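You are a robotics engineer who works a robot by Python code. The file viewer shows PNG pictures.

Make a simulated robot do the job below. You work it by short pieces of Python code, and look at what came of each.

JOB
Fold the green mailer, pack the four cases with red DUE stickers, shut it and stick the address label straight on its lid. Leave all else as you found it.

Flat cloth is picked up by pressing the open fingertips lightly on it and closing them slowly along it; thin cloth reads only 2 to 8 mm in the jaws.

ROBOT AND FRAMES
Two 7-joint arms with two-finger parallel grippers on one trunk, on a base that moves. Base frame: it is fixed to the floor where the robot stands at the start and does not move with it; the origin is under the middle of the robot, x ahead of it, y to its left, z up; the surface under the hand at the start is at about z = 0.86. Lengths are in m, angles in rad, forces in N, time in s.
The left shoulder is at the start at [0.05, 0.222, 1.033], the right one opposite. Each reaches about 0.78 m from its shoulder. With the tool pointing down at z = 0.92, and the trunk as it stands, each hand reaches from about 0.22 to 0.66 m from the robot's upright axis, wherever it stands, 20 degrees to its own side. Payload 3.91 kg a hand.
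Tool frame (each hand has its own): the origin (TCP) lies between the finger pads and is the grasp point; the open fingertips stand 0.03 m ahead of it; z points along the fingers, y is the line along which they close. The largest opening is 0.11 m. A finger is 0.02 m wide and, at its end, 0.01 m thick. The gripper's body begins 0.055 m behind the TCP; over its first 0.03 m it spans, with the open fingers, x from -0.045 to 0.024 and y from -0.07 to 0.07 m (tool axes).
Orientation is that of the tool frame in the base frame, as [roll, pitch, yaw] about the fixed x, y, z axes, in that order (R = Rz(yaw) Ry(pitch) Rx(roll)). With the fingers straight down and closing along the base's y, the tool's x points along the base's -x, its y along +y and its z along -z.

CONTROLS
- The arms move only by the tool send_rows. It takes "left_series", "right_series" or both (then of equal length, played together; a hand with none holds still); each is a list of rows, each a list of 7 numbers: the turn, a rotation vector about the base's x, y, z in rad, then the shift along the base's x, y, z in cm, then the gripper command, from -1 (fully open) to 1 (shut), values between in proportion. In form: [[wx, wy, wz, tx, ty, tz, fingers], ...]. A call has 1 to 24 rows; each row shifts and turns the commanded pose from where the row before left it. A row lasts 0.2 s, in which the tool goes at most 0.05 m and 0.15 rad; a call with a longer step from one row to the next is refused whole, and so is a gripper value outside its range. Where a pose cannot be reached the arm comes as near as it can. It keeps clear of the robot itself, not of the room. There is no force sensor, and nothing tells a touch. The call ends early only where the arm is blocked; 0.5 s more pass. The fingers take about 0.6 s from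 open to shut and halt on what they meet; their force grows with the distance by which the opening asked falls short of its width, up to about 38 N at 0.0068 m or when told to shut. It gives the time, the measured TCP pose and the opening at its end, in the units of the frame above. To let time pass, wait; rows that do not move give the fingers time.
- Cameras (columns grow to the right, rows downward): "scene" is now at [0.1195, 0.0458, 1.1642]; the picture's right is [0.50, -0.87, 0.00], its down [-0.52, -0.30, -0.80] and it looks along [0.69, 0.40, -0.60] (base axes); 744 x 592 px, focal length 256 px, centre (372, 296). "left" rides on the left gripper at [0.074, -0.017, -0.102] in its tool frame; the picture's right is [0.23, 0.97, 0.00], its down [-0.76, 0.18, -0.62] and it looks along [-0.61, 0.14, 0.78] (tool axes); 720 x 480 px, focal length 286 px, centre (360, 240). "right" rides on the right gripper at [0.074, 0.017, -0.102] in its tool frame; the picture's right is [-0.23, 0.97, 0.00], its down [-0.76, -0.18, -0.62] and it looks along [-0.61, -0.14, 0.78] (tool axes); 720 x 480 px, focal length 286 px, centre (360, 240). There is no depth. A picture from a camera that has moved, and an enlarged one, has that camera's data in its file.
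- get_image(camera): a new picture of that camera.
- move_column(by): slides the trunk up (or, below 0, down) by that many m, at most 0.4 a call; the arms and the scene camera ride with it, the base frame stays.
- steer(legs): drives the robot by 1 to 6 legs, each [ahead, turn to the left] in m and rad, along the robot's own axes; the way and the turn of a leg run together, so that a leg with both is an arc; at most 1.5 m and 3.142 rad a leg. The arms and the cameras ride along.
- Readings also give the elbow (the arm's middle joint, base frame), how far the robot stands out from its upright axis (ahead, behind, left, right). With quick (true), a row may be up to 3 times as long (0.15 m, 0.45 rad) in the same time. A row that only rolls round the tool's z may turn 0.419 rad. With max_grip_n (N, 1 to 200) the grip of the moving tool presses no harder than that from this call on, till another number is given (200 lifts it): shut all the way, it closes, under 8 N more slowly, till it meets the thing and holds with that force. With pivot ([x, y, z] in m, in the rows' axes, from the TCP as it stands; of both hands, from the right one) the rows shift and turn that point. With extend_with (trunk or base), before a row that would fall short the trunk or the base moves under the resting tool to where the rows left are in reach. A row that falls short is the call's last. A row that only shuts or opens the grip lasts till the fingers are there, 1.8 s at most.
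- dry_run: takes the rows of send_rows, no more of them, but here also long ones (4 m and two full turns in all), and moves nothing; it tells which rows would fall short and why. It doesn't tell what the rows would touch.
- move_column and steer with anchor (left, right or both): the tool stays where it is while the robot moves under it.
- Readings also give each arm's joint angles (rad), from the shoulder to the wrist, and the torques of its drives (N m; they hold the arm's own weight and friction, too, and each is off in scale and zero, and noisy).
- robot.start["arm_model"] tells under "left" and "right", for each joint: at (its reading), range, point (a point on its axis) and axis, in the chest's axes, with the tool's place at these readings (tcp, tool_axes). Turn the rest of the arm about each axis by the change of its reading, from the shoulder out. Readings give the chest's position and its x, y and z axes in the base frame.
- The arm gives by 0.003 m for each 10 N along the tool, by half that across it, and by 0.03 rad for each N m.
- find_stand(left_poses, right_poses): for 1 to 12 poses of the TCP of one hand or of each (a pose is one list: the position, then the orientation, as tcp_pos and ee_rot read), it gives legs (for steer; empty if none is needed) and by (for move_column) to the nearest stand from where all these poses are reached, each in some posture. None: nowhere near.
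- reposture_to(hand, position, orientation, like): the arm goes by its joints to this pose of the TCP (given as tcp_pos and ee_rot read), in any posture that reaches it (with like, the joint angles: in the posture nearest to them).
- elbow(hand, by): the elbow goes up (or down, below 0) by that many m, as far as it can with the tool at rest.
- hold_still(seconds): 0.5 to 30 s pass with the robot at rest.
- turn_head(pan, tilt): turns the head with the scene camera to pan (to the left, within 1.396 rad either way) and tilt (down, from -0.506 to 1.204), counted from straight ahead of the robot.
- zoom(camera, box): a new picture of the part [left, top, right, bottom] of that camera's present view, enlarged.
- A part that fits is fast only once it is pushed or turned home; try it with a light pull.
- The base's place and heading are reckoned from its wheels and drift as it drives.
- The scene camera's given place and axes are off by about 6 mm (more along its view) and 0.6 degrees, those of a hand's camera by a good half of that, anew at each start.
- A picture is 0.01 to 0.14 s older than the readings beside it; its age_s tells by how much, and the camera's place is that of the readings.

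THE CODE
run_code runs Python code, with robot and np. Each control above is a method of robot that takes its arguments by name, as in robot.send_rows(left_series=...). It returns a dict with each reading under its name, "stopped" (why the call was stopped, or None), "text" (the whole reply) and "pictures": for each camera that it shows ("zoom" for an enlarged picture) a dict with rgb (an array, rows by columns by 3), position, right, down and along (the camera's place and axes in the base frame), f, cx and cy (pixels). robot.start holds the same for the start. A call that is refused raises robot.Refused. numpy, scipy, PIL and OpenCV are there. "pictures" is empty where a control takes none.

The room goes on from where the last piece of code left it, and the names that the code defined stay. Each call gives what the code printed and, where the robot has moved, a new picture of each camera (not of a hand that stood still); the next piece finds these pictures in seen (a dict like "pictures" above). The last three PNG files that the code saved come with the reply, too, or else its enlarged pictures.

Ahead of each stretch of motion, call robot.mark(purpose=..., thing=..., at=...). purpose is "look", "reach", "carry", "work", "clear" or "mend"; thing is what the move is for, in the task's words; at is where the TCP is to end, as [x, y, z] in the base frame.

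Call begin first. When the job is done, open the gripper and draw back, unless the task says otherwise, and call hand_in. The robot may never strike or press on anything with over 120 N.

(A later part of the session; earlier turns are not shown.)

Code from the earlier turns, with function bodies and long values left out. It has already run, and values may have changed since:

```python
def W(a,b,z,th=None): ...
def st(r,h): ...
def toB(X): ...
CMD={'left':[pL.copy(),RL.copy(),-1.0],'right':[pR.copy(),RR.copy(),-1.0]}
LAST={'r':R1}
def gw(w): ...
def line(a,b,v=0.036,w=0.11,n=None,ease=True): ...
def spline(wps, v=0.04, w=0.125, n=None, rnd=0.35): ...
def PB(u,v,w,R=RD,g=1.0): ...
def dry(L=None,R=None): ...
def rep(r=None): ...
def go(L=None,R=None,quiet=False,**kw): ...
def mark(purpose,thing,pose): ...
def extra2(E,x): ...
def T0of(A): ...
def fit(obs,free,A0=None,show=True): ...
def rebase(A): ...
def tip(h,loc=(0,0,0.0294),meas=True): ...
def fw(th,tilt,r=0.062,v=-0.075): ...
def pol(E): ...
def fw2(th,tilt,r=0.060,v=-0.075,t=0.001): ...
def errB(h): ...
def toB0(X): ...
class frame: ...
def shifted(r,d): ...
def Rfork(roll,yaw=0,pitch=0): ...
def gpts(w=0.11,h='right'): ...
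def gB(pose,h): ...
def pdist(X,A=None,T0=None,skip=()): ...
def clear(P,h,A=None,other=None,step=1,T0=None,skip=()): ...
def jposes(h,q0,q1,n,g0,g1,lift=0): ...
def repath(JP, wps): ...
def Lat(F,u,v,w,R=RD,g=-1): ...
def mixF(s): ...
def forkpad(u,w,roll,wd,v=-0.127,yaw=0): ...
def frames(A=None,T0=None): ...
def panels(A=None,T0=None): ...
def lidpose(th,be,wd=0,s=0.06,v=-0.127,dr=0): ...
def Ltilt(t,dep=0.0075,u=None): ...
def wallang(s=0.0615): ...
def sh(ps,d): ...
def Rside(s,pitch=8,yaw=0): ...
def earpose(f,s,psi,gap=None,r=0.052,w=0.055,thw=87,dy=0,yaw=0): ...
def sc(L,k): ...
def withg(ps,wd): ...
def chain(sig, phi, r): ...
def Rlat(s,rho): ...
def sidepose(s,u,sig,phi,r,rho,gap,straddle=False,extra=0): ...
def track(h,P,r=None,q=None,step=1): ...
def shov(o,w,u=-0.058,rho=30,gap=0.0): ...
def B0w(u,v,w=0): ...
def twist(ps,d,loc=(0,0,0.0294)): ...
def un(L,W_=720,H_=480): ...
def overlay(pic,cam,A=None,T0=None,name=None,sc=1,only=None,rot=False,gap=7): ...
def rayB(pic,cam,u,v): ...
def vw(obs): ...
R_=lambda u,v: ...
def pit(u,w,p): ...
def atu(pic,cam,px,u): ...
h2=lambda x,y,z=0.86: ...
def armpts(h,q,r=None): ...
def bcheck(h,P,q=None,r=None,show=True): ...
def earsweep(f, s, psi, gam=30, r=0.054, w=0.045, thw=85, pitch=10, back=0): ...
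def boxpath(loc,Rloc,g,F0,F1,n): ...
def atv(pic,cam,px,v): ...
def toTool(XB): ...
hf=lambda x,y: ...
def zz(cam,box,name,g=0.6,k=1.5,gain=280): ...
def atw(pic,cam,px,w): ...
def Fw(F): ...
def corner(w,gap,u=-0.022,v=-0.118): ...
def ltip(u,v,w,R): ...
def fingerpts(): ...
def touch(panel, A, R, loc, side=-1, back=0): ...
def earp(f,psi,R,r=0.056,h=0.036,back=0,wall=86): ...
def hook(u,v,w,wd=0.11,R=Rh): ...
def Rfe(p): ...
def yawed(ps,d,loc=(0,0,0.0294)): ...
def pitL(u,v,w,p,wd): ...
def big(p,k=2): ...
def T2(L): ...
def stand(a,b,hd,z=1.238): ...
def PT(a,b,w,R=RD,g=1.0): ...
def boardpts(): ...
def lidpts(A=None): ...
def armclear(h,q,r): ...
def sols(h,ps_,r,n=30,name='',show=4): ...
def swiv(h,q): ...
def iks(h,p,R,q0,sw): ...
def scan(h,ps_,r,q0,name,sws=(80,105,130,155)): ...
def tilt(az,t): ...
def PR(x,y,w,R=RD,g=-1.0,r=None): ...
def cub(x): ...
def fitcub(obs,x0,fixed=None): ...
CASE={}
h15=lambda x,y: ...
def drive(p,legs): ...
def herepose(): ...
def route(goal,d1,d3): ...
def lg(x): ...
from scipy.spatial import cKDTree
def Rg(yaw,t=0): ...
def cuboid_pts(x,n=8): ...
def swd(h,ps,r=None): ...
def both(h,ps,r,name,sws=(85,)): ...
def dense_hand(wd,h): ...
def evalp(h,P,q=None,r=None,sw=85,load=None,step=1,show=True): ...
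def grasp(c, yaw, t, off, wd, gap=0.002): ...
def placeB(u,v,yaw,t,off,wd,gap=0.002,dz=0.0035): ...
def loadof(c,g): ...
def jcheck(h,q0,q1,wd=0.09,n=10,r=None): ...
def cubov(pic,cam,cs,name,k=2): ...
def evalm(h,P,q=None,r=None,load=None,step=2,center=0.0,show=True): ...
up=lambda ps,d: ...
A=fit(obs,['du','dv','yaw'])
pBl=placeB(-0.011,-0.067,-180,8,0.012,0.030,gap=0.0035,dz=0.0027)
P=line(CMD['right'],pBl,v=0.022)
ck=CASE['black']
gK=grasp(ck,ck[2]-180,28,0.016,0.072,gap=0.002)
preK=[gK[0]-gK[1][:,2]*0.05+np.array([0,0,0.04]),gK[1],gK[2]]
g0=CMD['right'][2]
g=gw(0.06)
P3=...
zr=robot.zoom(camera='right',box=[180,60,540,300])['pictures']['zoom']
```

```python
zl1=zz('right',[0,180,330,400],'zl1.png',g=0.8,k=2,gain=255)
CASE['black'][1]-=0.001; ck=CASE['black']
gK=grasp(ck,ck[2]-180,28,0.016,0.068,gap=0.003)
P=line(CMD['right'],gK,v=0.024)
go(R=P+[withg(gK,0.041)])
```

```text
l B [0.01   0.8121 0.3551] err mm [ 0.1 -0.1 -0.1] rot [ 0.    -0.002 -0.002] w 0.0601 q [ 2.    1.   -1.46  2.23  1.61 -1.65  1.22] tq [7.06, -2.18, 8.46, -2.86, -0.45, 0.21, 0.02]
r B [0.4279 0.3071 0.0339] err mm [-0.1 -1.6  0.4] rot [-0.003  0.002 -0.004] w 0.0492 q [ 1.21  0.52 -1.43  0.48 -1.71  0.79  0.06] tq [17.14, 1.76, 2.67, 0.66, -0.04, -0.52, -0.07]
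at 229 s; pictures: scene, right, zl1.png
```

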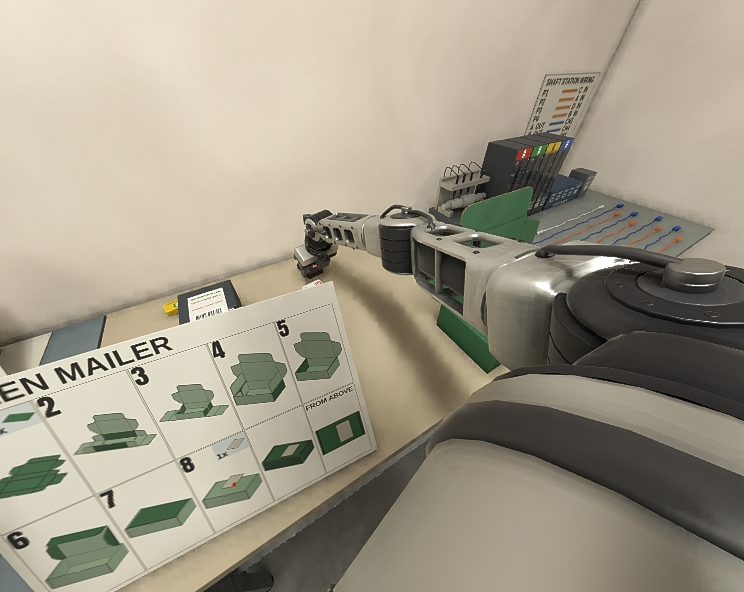

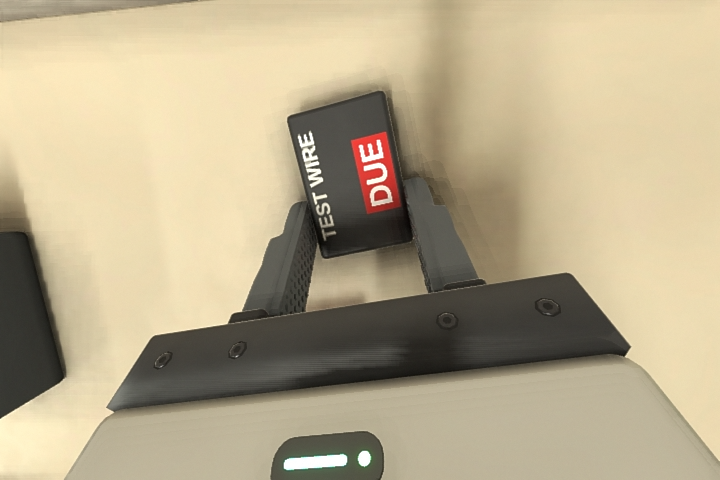

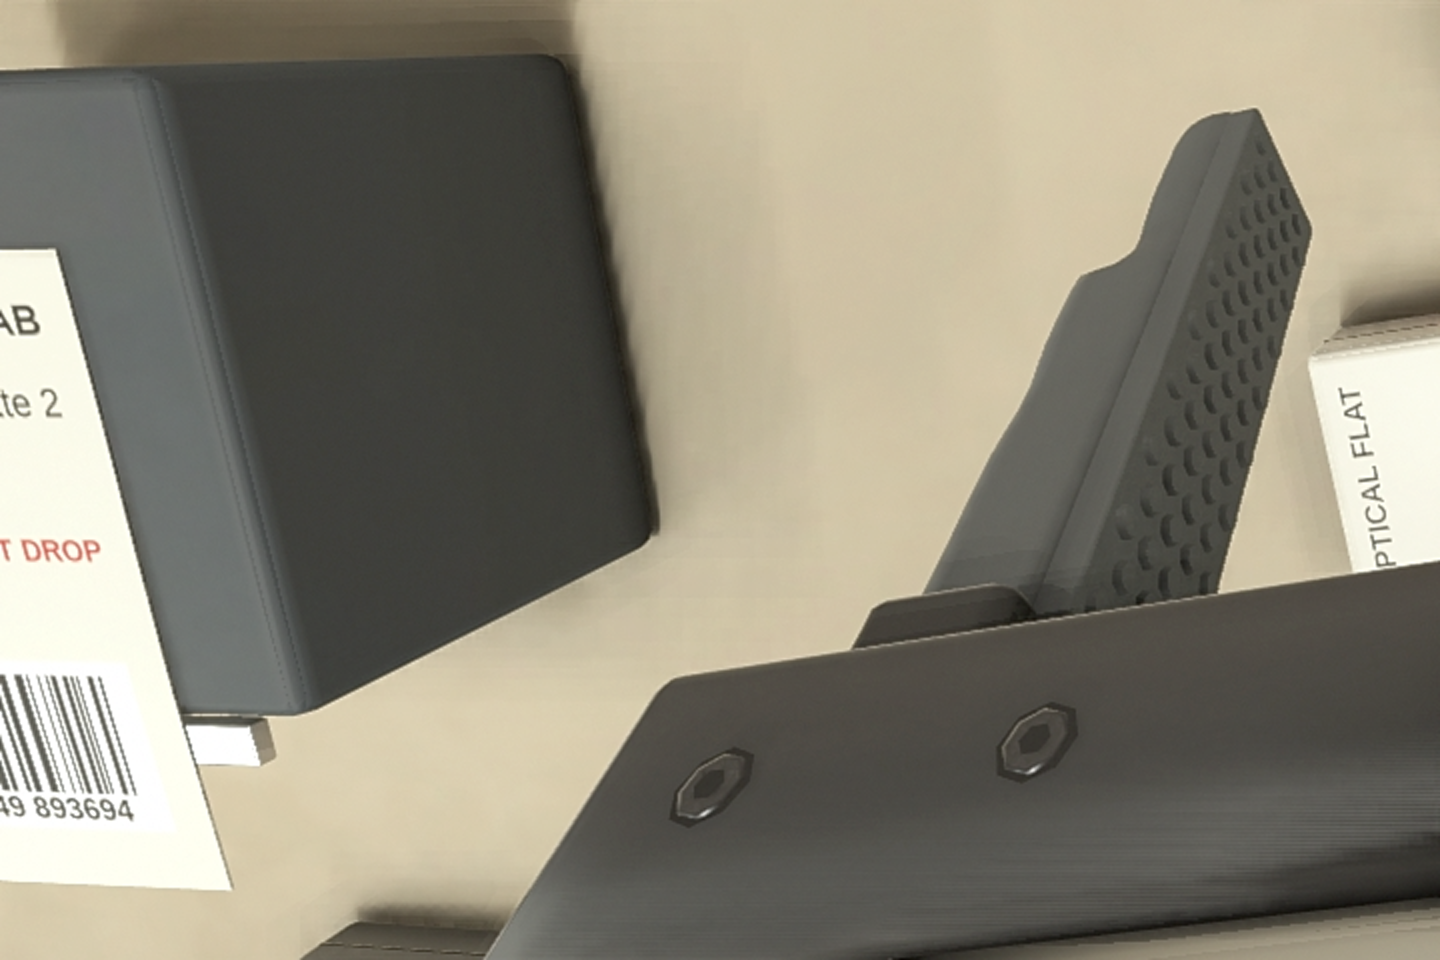

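```python
g=CMD['right'][2]; gKm=[*st(LAST['r'],'right'),g]; ld=loadof(ck,gKm)
pK=placeB(0.034,0.003,-180,28,0.016,0.041,gap=0.0034,dz=0.0032); prePK=sh(pK,[-0.018,0,0.085])
P4=spline([CMD['right'],[gK[0]+W(-0.012,0,0.05),gK[1],g],PT(0.86,0.335,0.19,Rg(-170,-26),g),PT(0.75,0.325,0.275,Rg(-170,-24),g),PT(0.585,0.245,0.29,Rg(-172,-20),g),PB(-0.035,0.085,0.255,Rg(-178,-20),g),PB(-0.025,0.01,0.18,Rg(-180,-24),g),prePK],w=0.13,v=0.042)
q=evalm('right',P4+line(P4[-1],pK,v=0.022),load=ld)
q=evalp('right',P4+line(P4[-1],pK,v=0.022),load=ld,show=False)
d=dry(R=P4+[pK]); clear(line(P4[-1],pK,v=0.022),'right',skip=('base',))
```

```text
0 [0.922 0.333 0.061] [ 1.26  0.63 -1.47  0.69 -1.77  0.84  0.2 ] sw 89 m 0.66 e 0.000 | hand brd 0.222 lid 0.220 | arm 0.098 0.055
 2 [0.898 0.334 0.119] [ 1.36  0.8  -1.5   1.03 -1.83  0.98  0.38] sw 89 m 0.99 e 0.000 | hand brd 0.205 lid 0.220 | arm 0.129 0.048
 4 [0.863 0.335 0.181] [ 1.47  0.93 -1.49  1.29 -1.84  1.14  0.5 ] sw 87 m 0.86 e 0.000 | hand brd 0.191 lid 0.209 | arm 0.146 0.048
 6 [0.807 0.33  0.231] [ 1.55  1.09 -1.46  1.59 -1.82  1.3   0.61] sw 85 m 0.71 e 0.000 | hand brd 0.145 lid 0.179 | arm 0.157 0.063
 8 [0.742 0.32  0.274] [ 1.64  1.24 -1.42  1.85 -1.76  1.46  0.7 ] sw 83 m 0.55 e 0.000 | hand brd 0.108 lid 0.146 | arm 0.169 0.089
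10 [0.669 0.286 0.282] [ 1.68  1.47 -1.38  2.1  -1.67  1.53  0.74] sw 81 m 0.41 e 0.000 | hand brd 0.089 lid 0.096 | arm 0.178 0.118
12 [0.596 0.249 0.288] [ 1.72  1.73 -1.34  2.3  -1.56  1.6   0.7 ] sw 78 m 0.21 e 0.000 | hand brd 0.114 lid 0.063 | arm 0.206 0.154
14 [0.541 0.192 0.277] [ 1.75  2.05 -1.34  2.39 -1.51  1.59  0.5 ] sw 76 m 0.12 e 0.000 | hand brd 0.161 lid 0.032 | arm 0.248 0.165
16 [0.493 0.134 0.263] [ 1.78  2.35 -1.37  2.37 -1.5   1.58  0.22] sw 73 m 0.14 e 0.000 | hand brd 0.221 lid 0.041 | arm 0.252 0.176
18 [0.472 0.077 0.229] [ 1.82  2.51 -1.5   2.26 -1.58  1.49 -0.02] sw 73 m 0.06 e 0.000 | hand brd 0.275 lid 0.059 | arm 0.252 0.176
20 [0.479 0.034 0.179] [ 1.88  2.53 -1.68  2.11 -1.68  1.34 -0.17] sw 75 m 0.03 e 0.000 | hand brd 0.310 lid 0.047 | arm 0.252 0.157
22 [0.49  0.022 0.122] [ 1.96  2.57 -1.89  2.02 -1.78  1.16 -0.27] sw 77 m 0.00 e 0.000 | hand brd 0.318 lid 0.028 | arm 0.252 0.149
24 [0.499 0.022 0.08 ] [ 2.02  2.55 -2.03  1.96 -1.85  1.06 -0.28] sw 78 m 0.01 e 0.000 | hand brd 0.317 lid 0.017 | arm 0.252 0.118
26 [0.508 0.022 0.037] [ 2.09  2.53 -2.17  1.87 -1.91  0.97 -0.3 ] sw 79 m 0.03 e 0.000 | hand brd 0.318 lid 0.007 | arm 0.252 0.075
n 27 min marg 0.00 maxerr 0.000 hand brd 0.089 lid 0.007 arm brd 0.098 lid 0.046
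n 27 min marg 0.04 maxerr 0.000 hand brd 0.089 lid 0.007 arm brd 0.097 lid 0.042
every row is in reach
0 [-0.01   0.003  0.105] minw 0.074 (0.054, 'tuck', array([0.041, 0.005, 0.237])) 
1 [-0.005  0.003  0.08 ] minw 0.049 (0.033, 'front', array([-0.07 , -0.019,  0.107])) 
2 [0.001 0.003 0.055] minw 0.024 (0.014, 'front', array([-0.065,  0.025,  0.082])) 
3 [0.004 0.003 0.037] minw 0.007 (0.016, 'front', array([-0.075, -0.019,  0.091]))
at 229 s; pictures: scene
```

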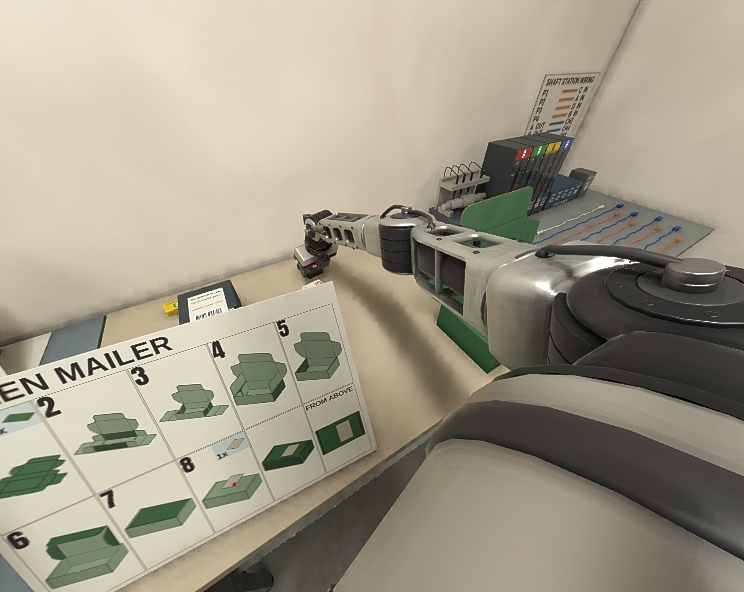

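```python
prePK=sh(placeB(0.034,0.003,-180,23,0.016,0.041,gap=0.0034,dz=0.0032),[-0.02,0,0.085])
P4=spline([CMD['right'],[gK[0]+W(-0.012,0,0.05),gK[1],g],PT(0.86,0.335,0.19,Rg(-170,-26),g),PT(0.75,0.325,0.275,Rg(-170,-24),g),PT(0.585,0.248,0.29,Rg(-172,-19),g),PB(-0.037,0.085,0.255,Rg(-178,-17),g),PB(-0.025,0.01,0.18,Rg(-180,-20),g),prePK],w=0.13,v=0.042)
q=evalm('right',P4,load=ld,show=False)
mark('carry','black case with DUE sticker',pK)
go(R=P4)
R2=robot.get_image(camera='right')['pictures']['right']; overlay(R2,'right',name='ov.png',sc=2,only=['base','front','iL','iR','tL','tR'])
```

```text
n 23 min marg 0.06 maxerr 0.000 hand brd 0.089 lid 0.024 arm brd 0.098 lid 0.046
l B [0.01   0.8121 0.3552] err mm [ 0.1 -0.1  0. ] rot [ 0.    -0.002 -0.002] w 0.0601 q [ 1.99  1.   -1.44  2.22  1.61 -1.66  1.22] tq [7.13, -2.39, 8.29, -2.72, -0.46, 0.22, 0.01]
r B [-0.0128  0.0016  0.1231] err mm [ 0.7 -1.4  0.5] rot [-0.001 -0.001 -0.001] w 0.049 q [ 1.89  2.49 -1.86  2.01 -1.76  1.2  -0.21] tq [-3.36, -4.14, 5.95, 1.95, 0.14, -0.41, -0.12]
at 235 s; pictures: scene, right, ov.png
```

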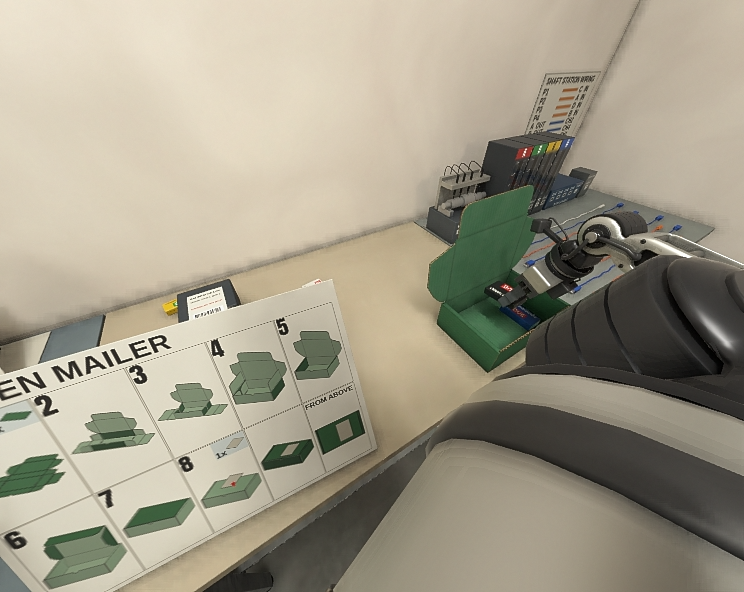

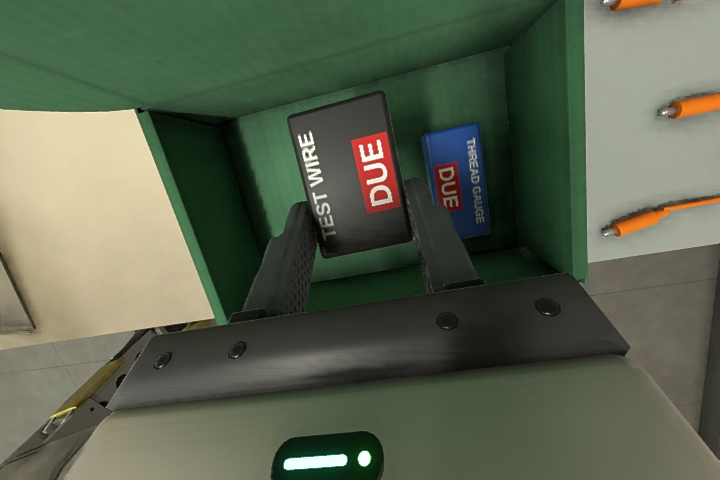

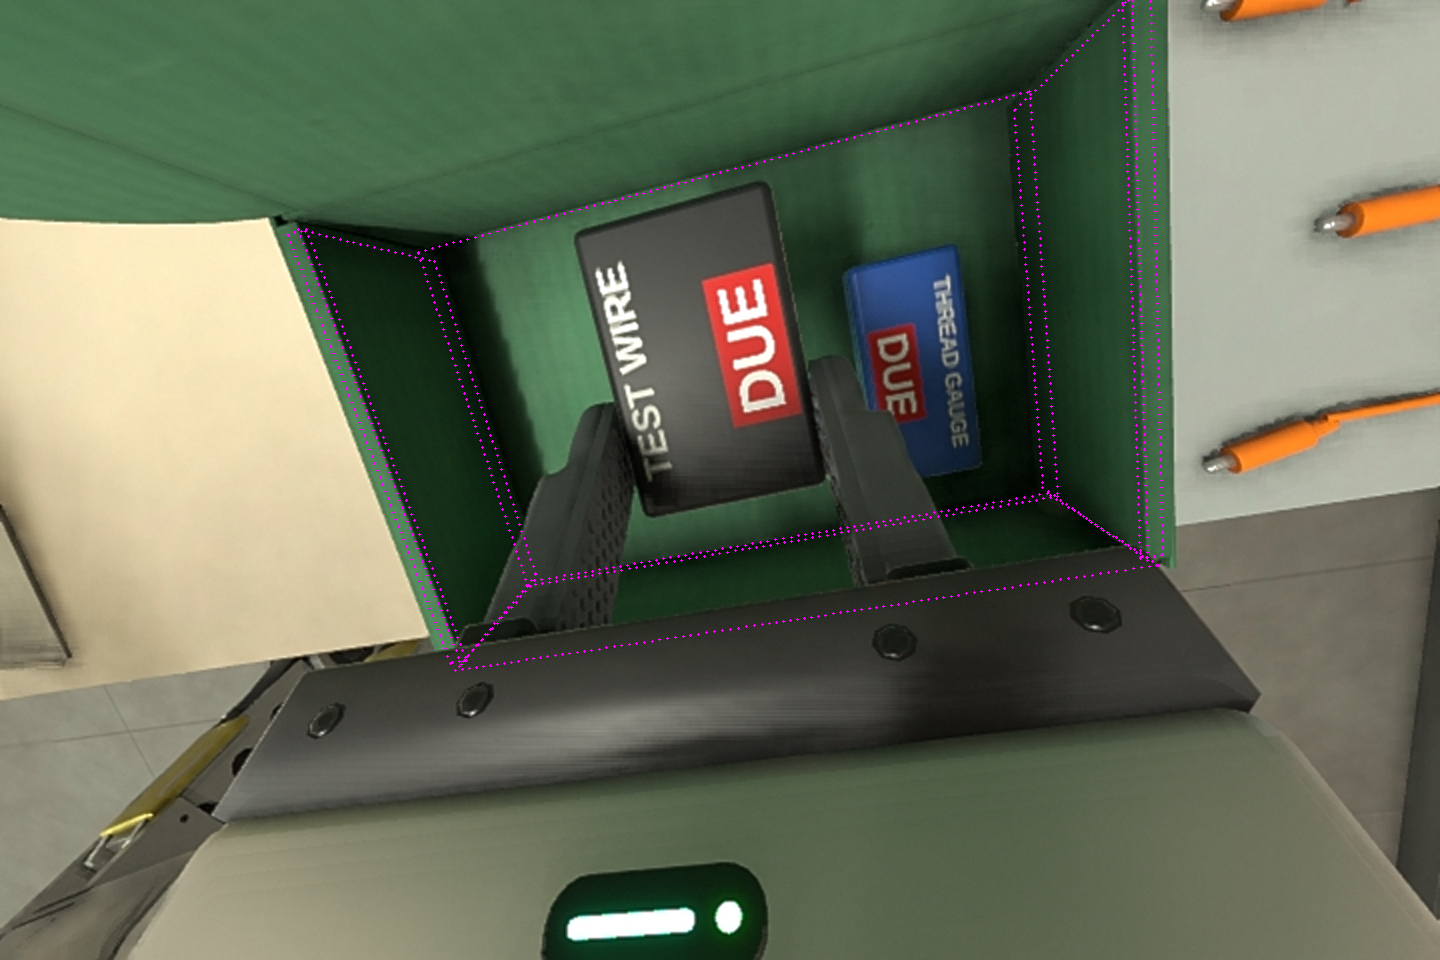

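```python
pK=placeB(0.0335,0.003,-180,27.5,0.016,0.041,gap=0.0034,dz=0.0034)
go(R=line(CMD['right'],pK,v=0.022),quiet=True)
mark('clear','black case with DUE sticker',up(pK,0.08))
go(R=[withg(pK,0.062)])
cw=CASE['white']; gWt=grasp(cw,cw[2]-180,6,0.0,0.076,gap=0.004); pW=placeB(-0.034,0.002,-180,6,0.0,0.068,gap=0.004,dz=0.003)
print('d %.3f'%swd('right',gWt),pdist(gB(pW,'right'),skip=('base',)))
preW=up(gWt,0.085); g0=CMD['right'][2]; g=gw(0.07)
P5=spline([CMD['right'],withg(sh(placeB(0.034,0.003,-180,25,0.016,0.041,gap=0.0034,dz=0.0032),[-0.012,0,0.07]),0.062),PB(-0.03,0.012,0.18,Rg(-180,-18),g0),PB(-0.045,0.088,0.25,Rg(-178,-15),g),PT(0.585,0.245,0.28,Rg(-172,-15),g),PT(0.73,0.335,0.26,Rg(-172,-14),gWt[2]),PT(0.82,0.358,0.19,Rg(-172,-9),gWt[2]),preW],w=0.13,v=0.042)
q=evalm('right',P5+line(P5[-1],gWt,v=0.025))
d=dry(R=P5+[gWt])
```

```text
l B [0.0099 0.8121 0.3552] err mm [-0.  -0.1  0. ] rot [ 0.    -0.002 -0.002] w 0.0601 q [ 2.    1.   -1.43  2.22  1.61 -1.67  1.22] tq [6.93, -2.01, 8.33, -2.66, -0.45, 0.22, 0.02]
r B [0.0058 0.002  0.0384] err mm [ 1.8 -1.   0.9] rot [-0.001 -0.001  0.001] w 0.0618 q [ 1.69  2.32 -2.17  1.87 -1.73  0.64 -0.17] tq [-2.39, -1.14, 5.24, 1.59, 0.03, -0.45, -0.12]
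d 0.555 (0.014, 'front', array([-0.088, -0.02 ,  0.087]))
 0 [0.504 0.022 0.066] [ 1.63  2.36 -2.06  1.93 -1.7   0.72 -0.17] sw 103 m 0.20 e 0.000 | hand brd 0.317 lid 0.024 | arm 0.248 0.105
 2 [0.491 0.025 0.127] [ 1.52  2.42 -1.81  2.03 -1.6   0.91 -0.16] sw 100 m 0.14 e 0.000 | hand brd 0.315 lid 0.049 | arm 0.248 0.135
 4 [0.472 0.044 0.191] [ 1.42  2.48 -1.55  2.13 -1.48  1.15 -0.11] sw 97 m 0.08 e 0.000 | hand brd 0.302 lid 0.063 | arm 0.248 0.152
 6 [0.462 0.099 0.241] [ 1.37  2.52 -1.32  2.31 -1.37  1.3   0.03] sw 95 m 0.04 e 0.000 | hand brd 0.258 lid 0.090 | arm 0.248 0.178
 8 [0.506 0.159 0.261] [ 1.28  2.31 -1.12  2.38 -1.35  1.34  0.31] sw 95 m 0.14 e 0.000 | hand brd 0.192 lid 0.073 | arm 0.248 0.162
10 [0.56  0.218 0.274] [ 1.15  1.98 -0.89  2.34 -1.4   1.44  0.58] sw 91 m 0.18 e 0.000 | hand brd 0.134 lid 0.042 | arm 0.222 0.159
12 [0.622 0.268 0.275] [ 1.06  1.56 -0.72  2.19 -1.56  1.66  0.74] sw 80 m 0.33 e 0.000 | hand brd 0.091 lid 0.061 | arm 0.184 0.127
14 [0.689 0.309 0.266] [ 1.11  1.21 -0.74  1.95 -1.76  1.81  0.74] sw 69 m 0.19 e 0.000 | hand brd 0.080 lid 0.120 | arm 0.161 0.066
16 [0.752 0.341 0.243] [ 1.17  0.97 -0.83  1.67 -1.91  1.82  0.65] sw 64 m 0.19 e 0.000 | hand brd 0.117 lid 0.163 | arm 0.139 0.037
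18 [0.806 0.354 0.2  ] [ 1.2   0.8  -0.9   1.35 -2.01  1.74  0.51] sw 63 m 0.27 e 0.000 | hand brd 0.165 lid 0.194 | arm 0.121 0.039
20 [0.836 0.36  0.146] [ 1.19  0.68 -0.95  1.08 -2.06  1.63  0.39] sw 63 m 0.38 e 0.000 | hand brd 0.193 lid 0.215 | arm 0.102 0.050
22 [0.845 0.361 0.102] [ 1.16  0.62 -0.97  0.94 -2.08  1.54  0.34] sw 63 m 0.47 e 0.000 | hand brd 0.197 lid 0.221 | arm 0.089 0.046
24 [0.845 0.361 0.052] [ 1.09  0.58 -0.99  0.85 -2.09  1.43  0.3 ] sw 64 m 0.58 e 0.000 | hand brd 0.189 lid 0.224 | arm 0.080 0.038
25 [0.845 0.361 0.034] [ 1.08  0.56 -0.99  0.8  -2.1   1.39  0.28] sw 65 m 0.62 e 0.000 | hand brd 0.187 lid 0.225 | arm 0.075 0.037
n 26 min marg 0.04 maxerr 0.000 hand brd 0.080 lid 0.024 arm brd 0.075 lid 0.036
every row is in reach
at 237 s; pictures: scene, right
```

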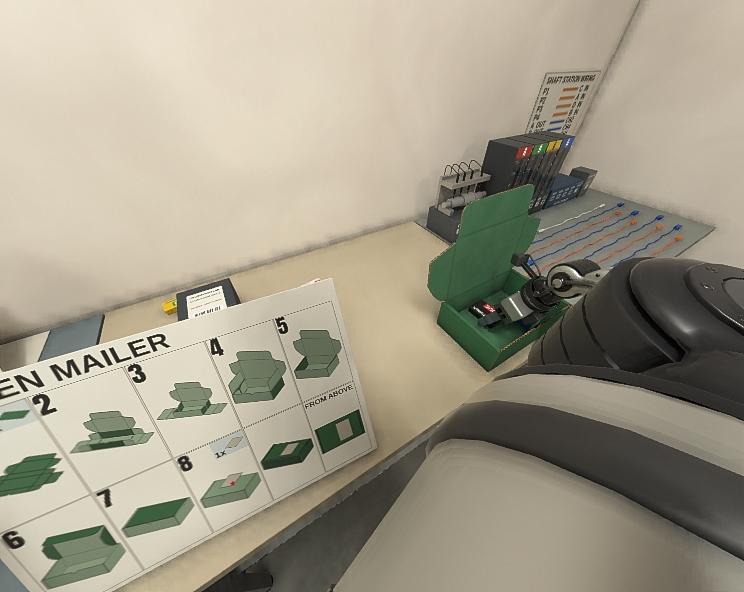

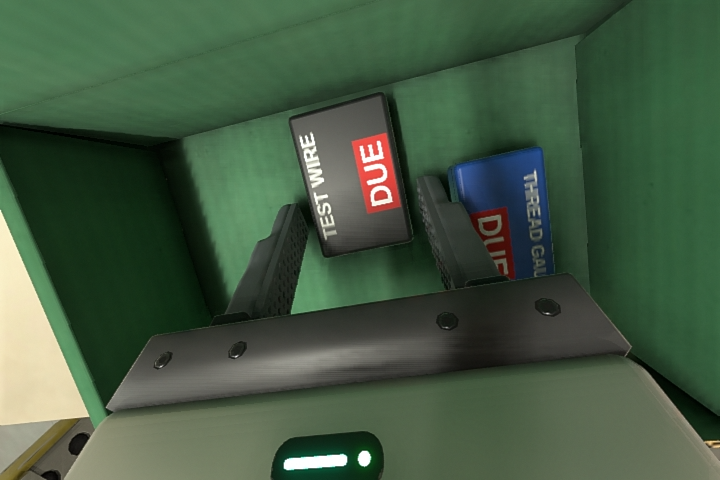

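```python
mark('reach','white case with DUE sticker',gWt)
go(R=P5); q=np.array(LAST['r']['right_joint angles']); print('swivel',swiv('right',q),armclear('right',q,LAST['r']))
zr=robot.zoom(camera='right',box=[180,60,540,300])['pictures']['zoom']; cubov(zr,'right',[CASE['white']],'ov.png')
zl2=zz('right',[0,60,330,280],'zl2.png',g=0.8,k=2,gain=255)
```

```text
l B [0.0099 0.8123 0.3551] err mm [ 0.   0.1 -0.1] rot [ 0.    -0.002 -0.002] w 0.0601 q [ 1.99  1.   -1.44  2.23  1.6  -1.66  1.22] tq [7.0, -2.09, 8.42, -2.82, -0.46, 0.25, 0.0]
r B [0.3448 0.3368 0.1203] err mm [ 0.  -1.   1.2] rot [-0.002  0.003  0.002] w 0.0761 q [ 1.21  0.63 -1.04  0.94 -2.03  1.55  0.34] tq [15.74, 1.97, 4.02, 2.71, -0.13, -0.17, -0.07]
swivel 66.80652017923909 (np.float64(0.0926964811414456), np.float64(0.05799684828100766))
at 241 s; pictures: scene, right, ov.png, zl2.png
```

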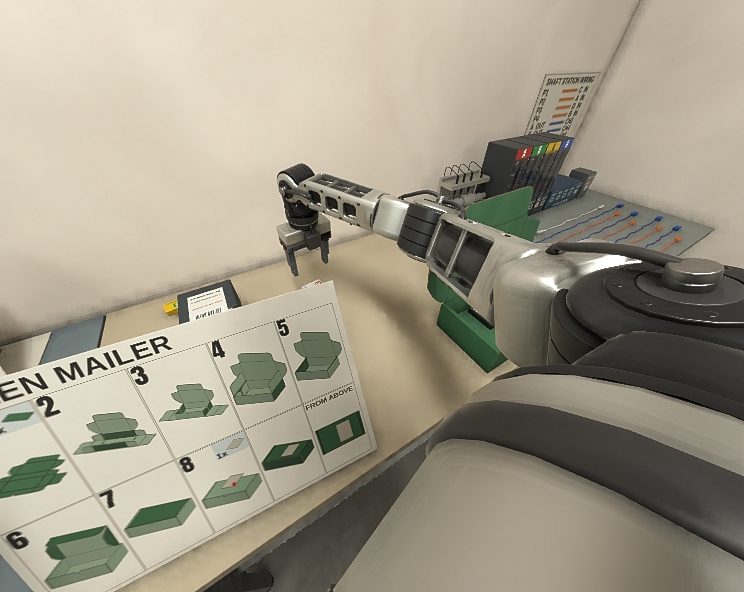

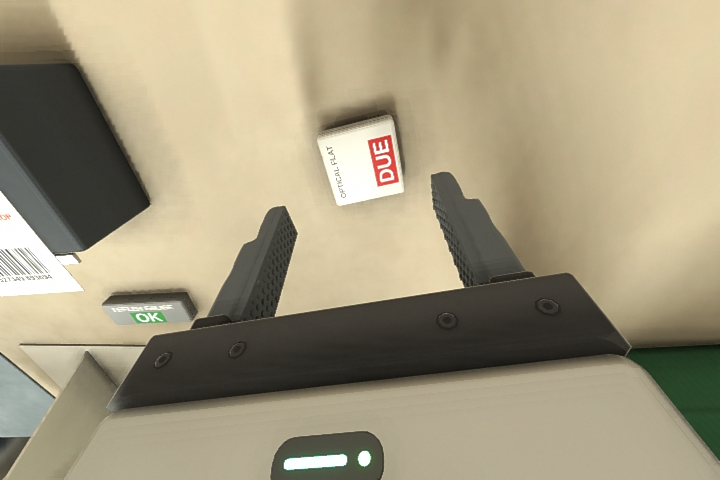

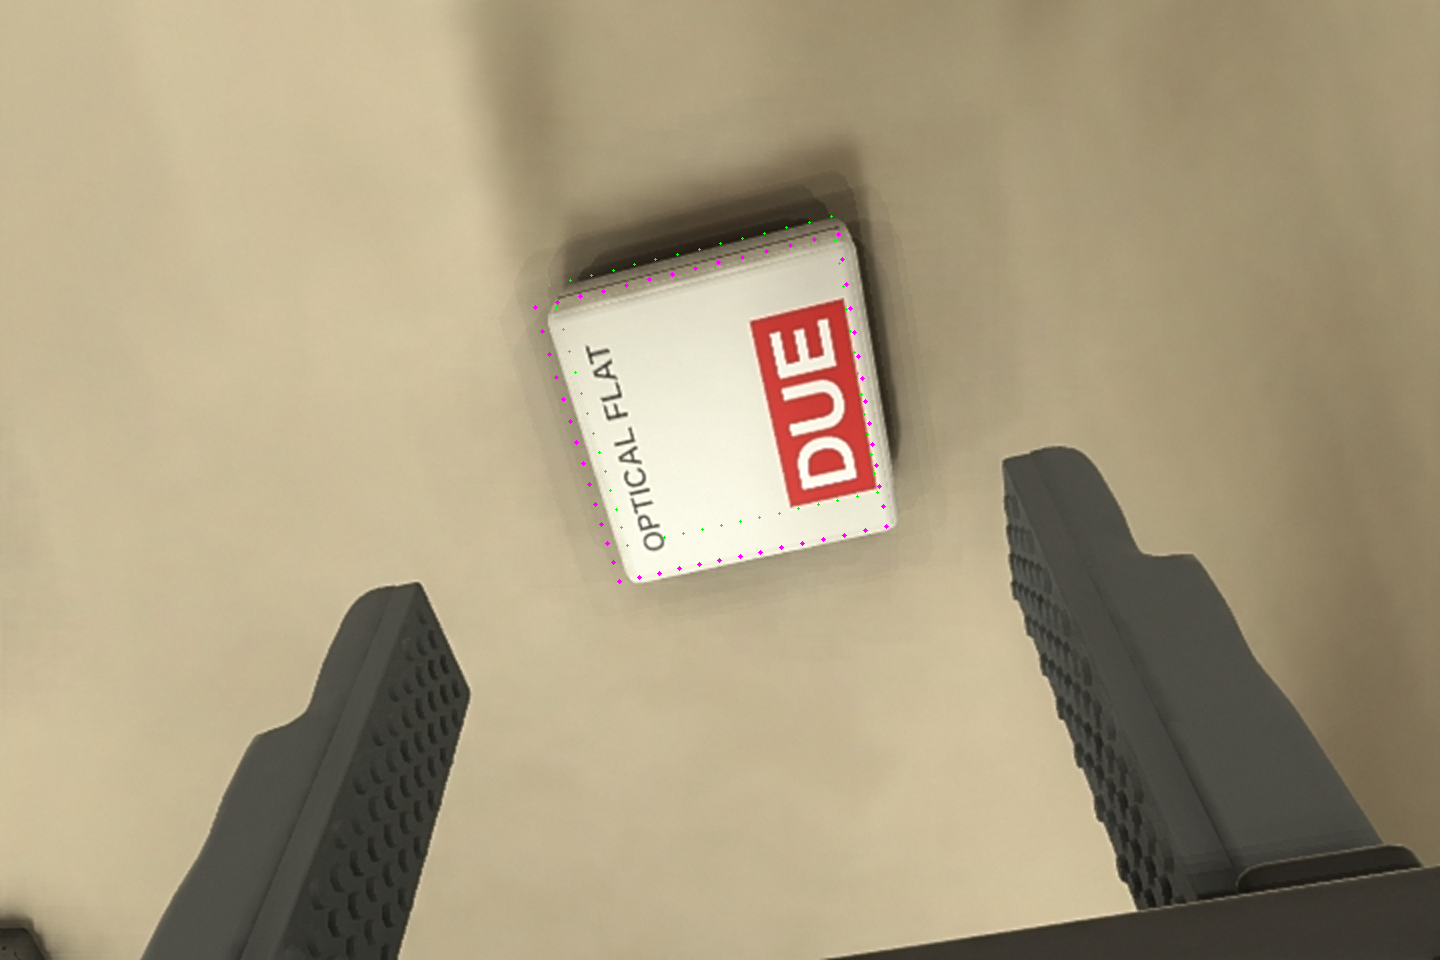

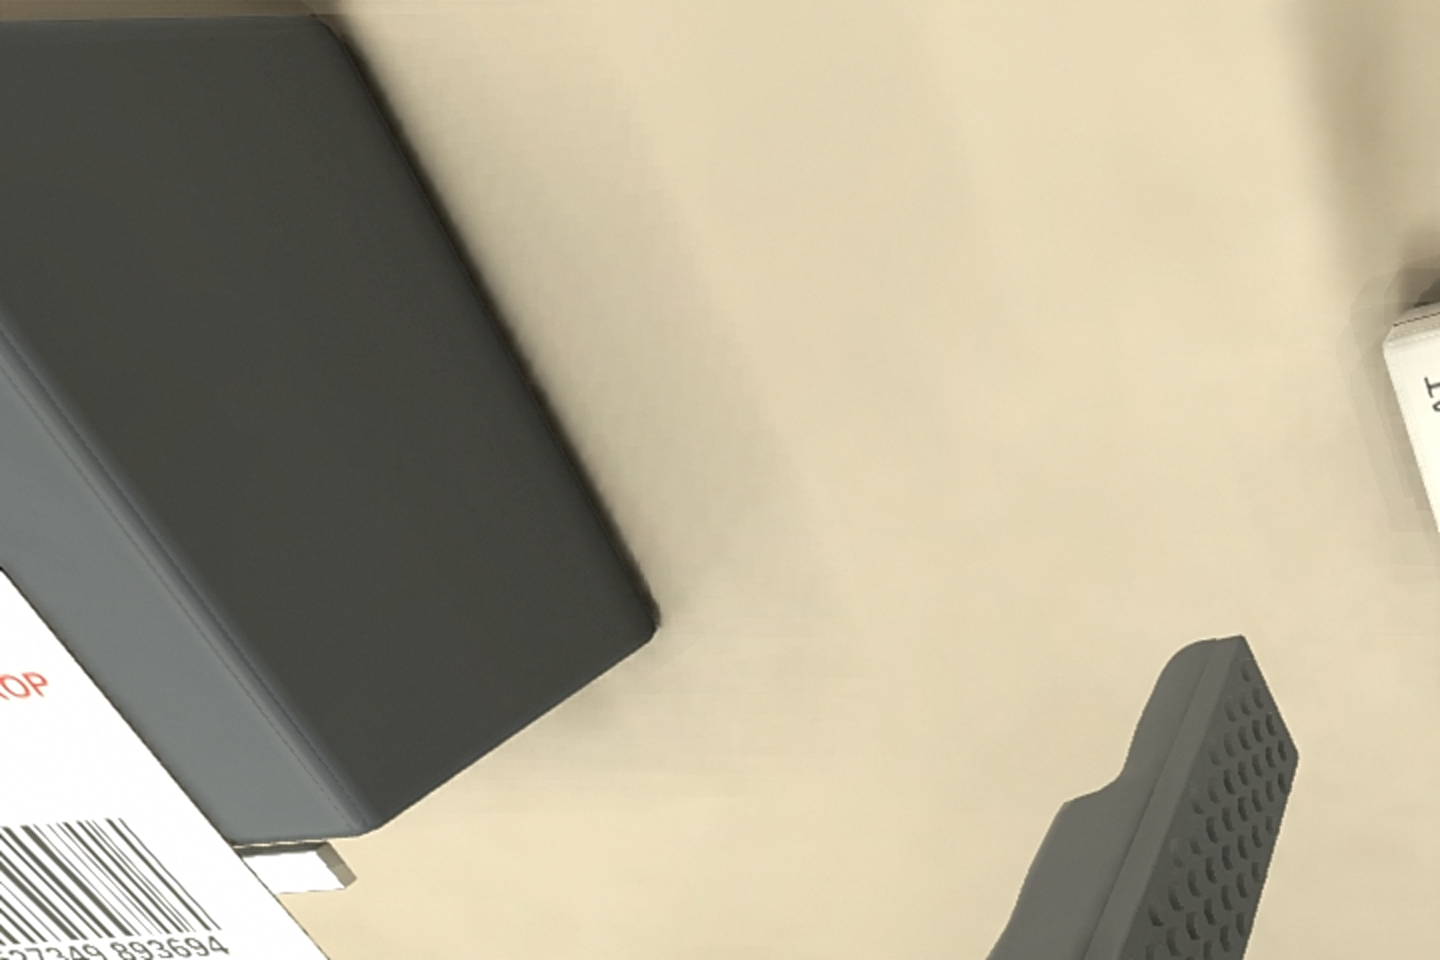

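```python
zl3=zz('right',[0,220,210,360],'zl3.png',g=0.9,k=2,gain=255)
CASE['white'][:2]+=[-0.001,-0.0015]; cw=CASE['white']; gWt=grasp(cw,cw[2]-180,6,0.0,0.074,gap=0.004)
go(R=line(CMD['right'],gWt,v=0.026)+[withg(gWt,0.047)])
g=CMD['right'][2]; gm=[*st(LAST['r'],'right'),g]; ld=loadof(cw,gm)
pW=placeB(-0.034,0.003,-180,6,0.0,0.047,gap=0.004,dz=0.003)
P6=spline([CMD['right'],up(CMD['right'],0.06),PT(0.82,0.358,0.19,Rg(-172,-9),g),PT(0.73,0.335,0.265,Rg(-172,-14),g),PT(0.585,0.248,0.285,Rg(-172,-15),g),PB(-0.045,0.088,0.25,Rg(-178,-14),g),PB(-0.038,0.012,0.18,Rg(-180,-8),g),up(pW,0.075)],w=0.13,v=0.042)
q=evalm('right',P6+line(P6[-1],pW,v=0.025),load=ld)
d=dry(R=P6+[pW])
```

```text
l B [0.0099 0.8121 0.3552] err mm [-0.  -0.1  0. ] rot [-0.002 -0.    -0.001] w 0.0601 q [ 1.99  1.   -1.44  2.23  1.6  -1.66  1.22] tq [7.12, -2.38, 8.52, -2.75, -0.45, 0.22, 0.03]
r B [0.3436 0.3356 0.0349] err mm [-0.1 -0.6  0.8] rot [ 0.001 -0.002  0.001] w 0.0554 q [ 1.1   0.57 -1.06  0.79 -2.04  1.35  0.28] tq [15.63, 1.88, 3.43, 2.99, 0.01, -0.16, -0.12]
 0 [0.844 0.359 0.063] [ 1.13  0.6  -1.06  0.86 -2.04  1.42  0.31] sw 68 m 0.59 e 0.000 | hand brd 0.190 lid 0.221 | arm 0.082 0.044
 2 [0.836 0.359 0.126] [ 1.19  0.69 -1.03  1.04 -2.01  1.55  0.39] sw 67 m 0.46 e 0.000 | hand brd 0.190 lid 0.213 | arm 0.100 0.053
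 4 [0.813 0.356 0.192] [ 1.24  0.79 -0.99  1.28 -1.97  1.68  0.49] sw 66 m 0.33 e 0.000 | hand brd 0.171 lid 0.199 | arm 0.122 0.045
 6 [0.757 0.342 0.242] [ 1.23  0.98 -0.92  1.63 -1.89  1.77  0.64] sw 67 m 0.24 e 0.000 | hand brd 0.122 lid 0.167 | arm 0.143 0.042
 8 [0.691 0.312 0.27 ] [ 1.17  1.21 -0.82  1.94 -1.75  1.79  0.74] sw 70 m 0.22 e 0.000 | hand brd 0.084 lid 0.124 | arm 0.165 0.071
10 [0.622 0.27  0.28 ] [ 1.09  1.55 -0.75  2.18 -1.56  1.67  0.75] sw 79 m 0.33 e 0.000 | hand brd 0.092 lid 0.066 | arm 0.187 0.130
12 [0.559 0.219 0.278] [ 1.09  1.98 -0.85  2.33 -1.39  1.42  0.58] sw 93 m 0.18 e 0.000 | hand brd 0.134 lid 0.048 | arm 0.223 0.163
14 [0.507 0.161 0.263] [ 1.2   2.31 -1.09  2.37 -1.33  1.29  0.31] sw 98 m 0.14 e 0.000 | hand brd 0.190 lid 0.056 | arm 0.252 0.162
16 [0.462 0.103 0.244] [ 1.28  2.51 -1.29  2.31 -1.34  1.25  0.05] sw 99 m 0.05 e 0.000 | hand brd 0.253 lid 0.088 | arm 0.252 0.176
18 [0.464 0.05  0.198] [ 1.26  2.43 -1.47  2.12 -1.41  1.19 -0.06] sw 104 m 0.14 e 0.000 | hand brd 0.296 lid 0.053 | arm 0.252 0.141
20 [0.466 0.026 0.141] [ 1.27  2.32 -1.66  2.   -1.49  1.09 -0.09] sw 109 m 0.25 e 0.000 | hand brd 0.315 lid 0.039 | arm 0.252 0.111
22 [0.467 0.022 0.09 ] [ 1.28  2.24 -1.82  1.94 -1.56  0.96 -0.07] sw 115 m 0.33 e 0.000 | hand brd 0.318 lid 0.017 | arm 0.252 0.102
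24 [0.467 0.022 0.037] [ 1.31  2.14 -2.01  1.86 -1.62  0.8  -0.04] sw 121 m 0.43 e 0.000 | hand brd 0.318 lid 0.014 | arm 0.252 0.097
n 25 min marg 0.05 maxerr 0.000 hand brd 0.083 lid 0.014 arm brd 0.082 lid 0.040
every row is in reach
at 243 s; pictures: scene, right, zl3.png
```

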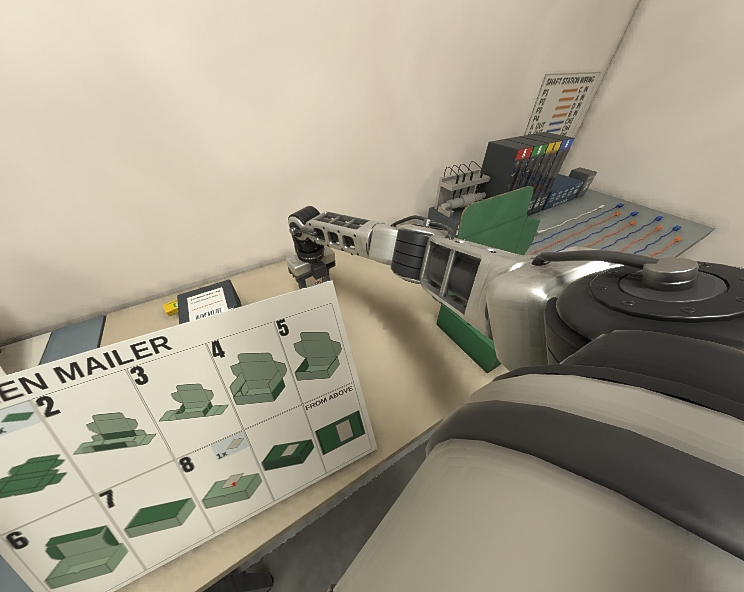

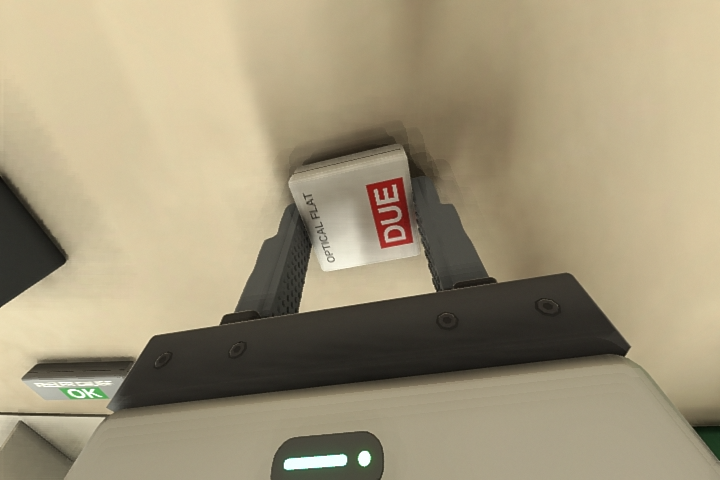

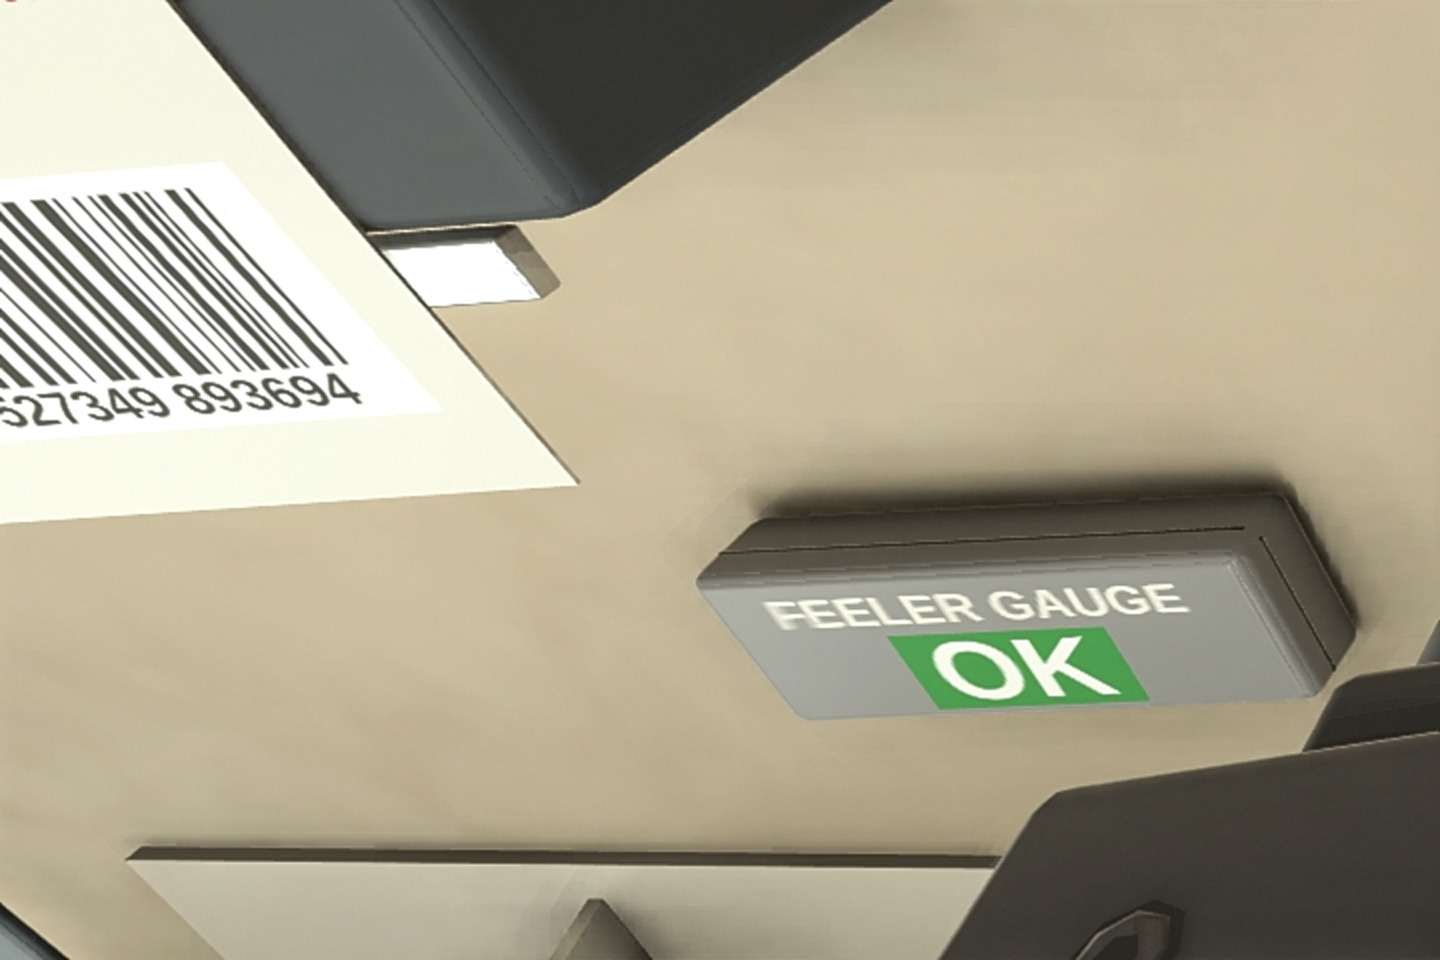

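```python
Rw0=seen['right']
mark('carry','white case with DUE sticker',pW)
go(R=P6)
R2=robot.get_image(camera='right')['pictures']['right']
zr=zz('right',[200,20,560,260],'zr.png',g=0.7,k=2)
pm,Rm=st(LAST['r'],'right'); X=toB(ld@Rm.T+pm); print('white in hand: u',X[:,0].min().round(4),X[:,0].max().round(4),'v',X[:,1].min().round(4),X[:,1].max().round(4))
```

```text
l B [0.0099 0.8122 0.3552] err mm [0. 0. 0.] rot [-0.002 -0.    -0.001] w 0.0601 q [ 1.99  1.   -1.44  2.23  1.61 -1.66  1.22] tq [7.33, -2.78, 8.33, -2.92, -0.46, 0.2, 0.02]
r B [-0.0384  0.003   0.1139] err mm [-1.3 -0.   1.6] rot [-0.005 -0.001  0.002] w 0.0554 q [ 1.32  2.29 -1.75  1.97 -1.56  1.06 -0.09] tq [-2.36, 2.85, 5.63, 0.18, 0.07, -0.08, -0.14]
white in hand: u -0.063 -0.0074 v -0.0242 0.0311
at 248 s; pictures: scene, right, zr.png
```

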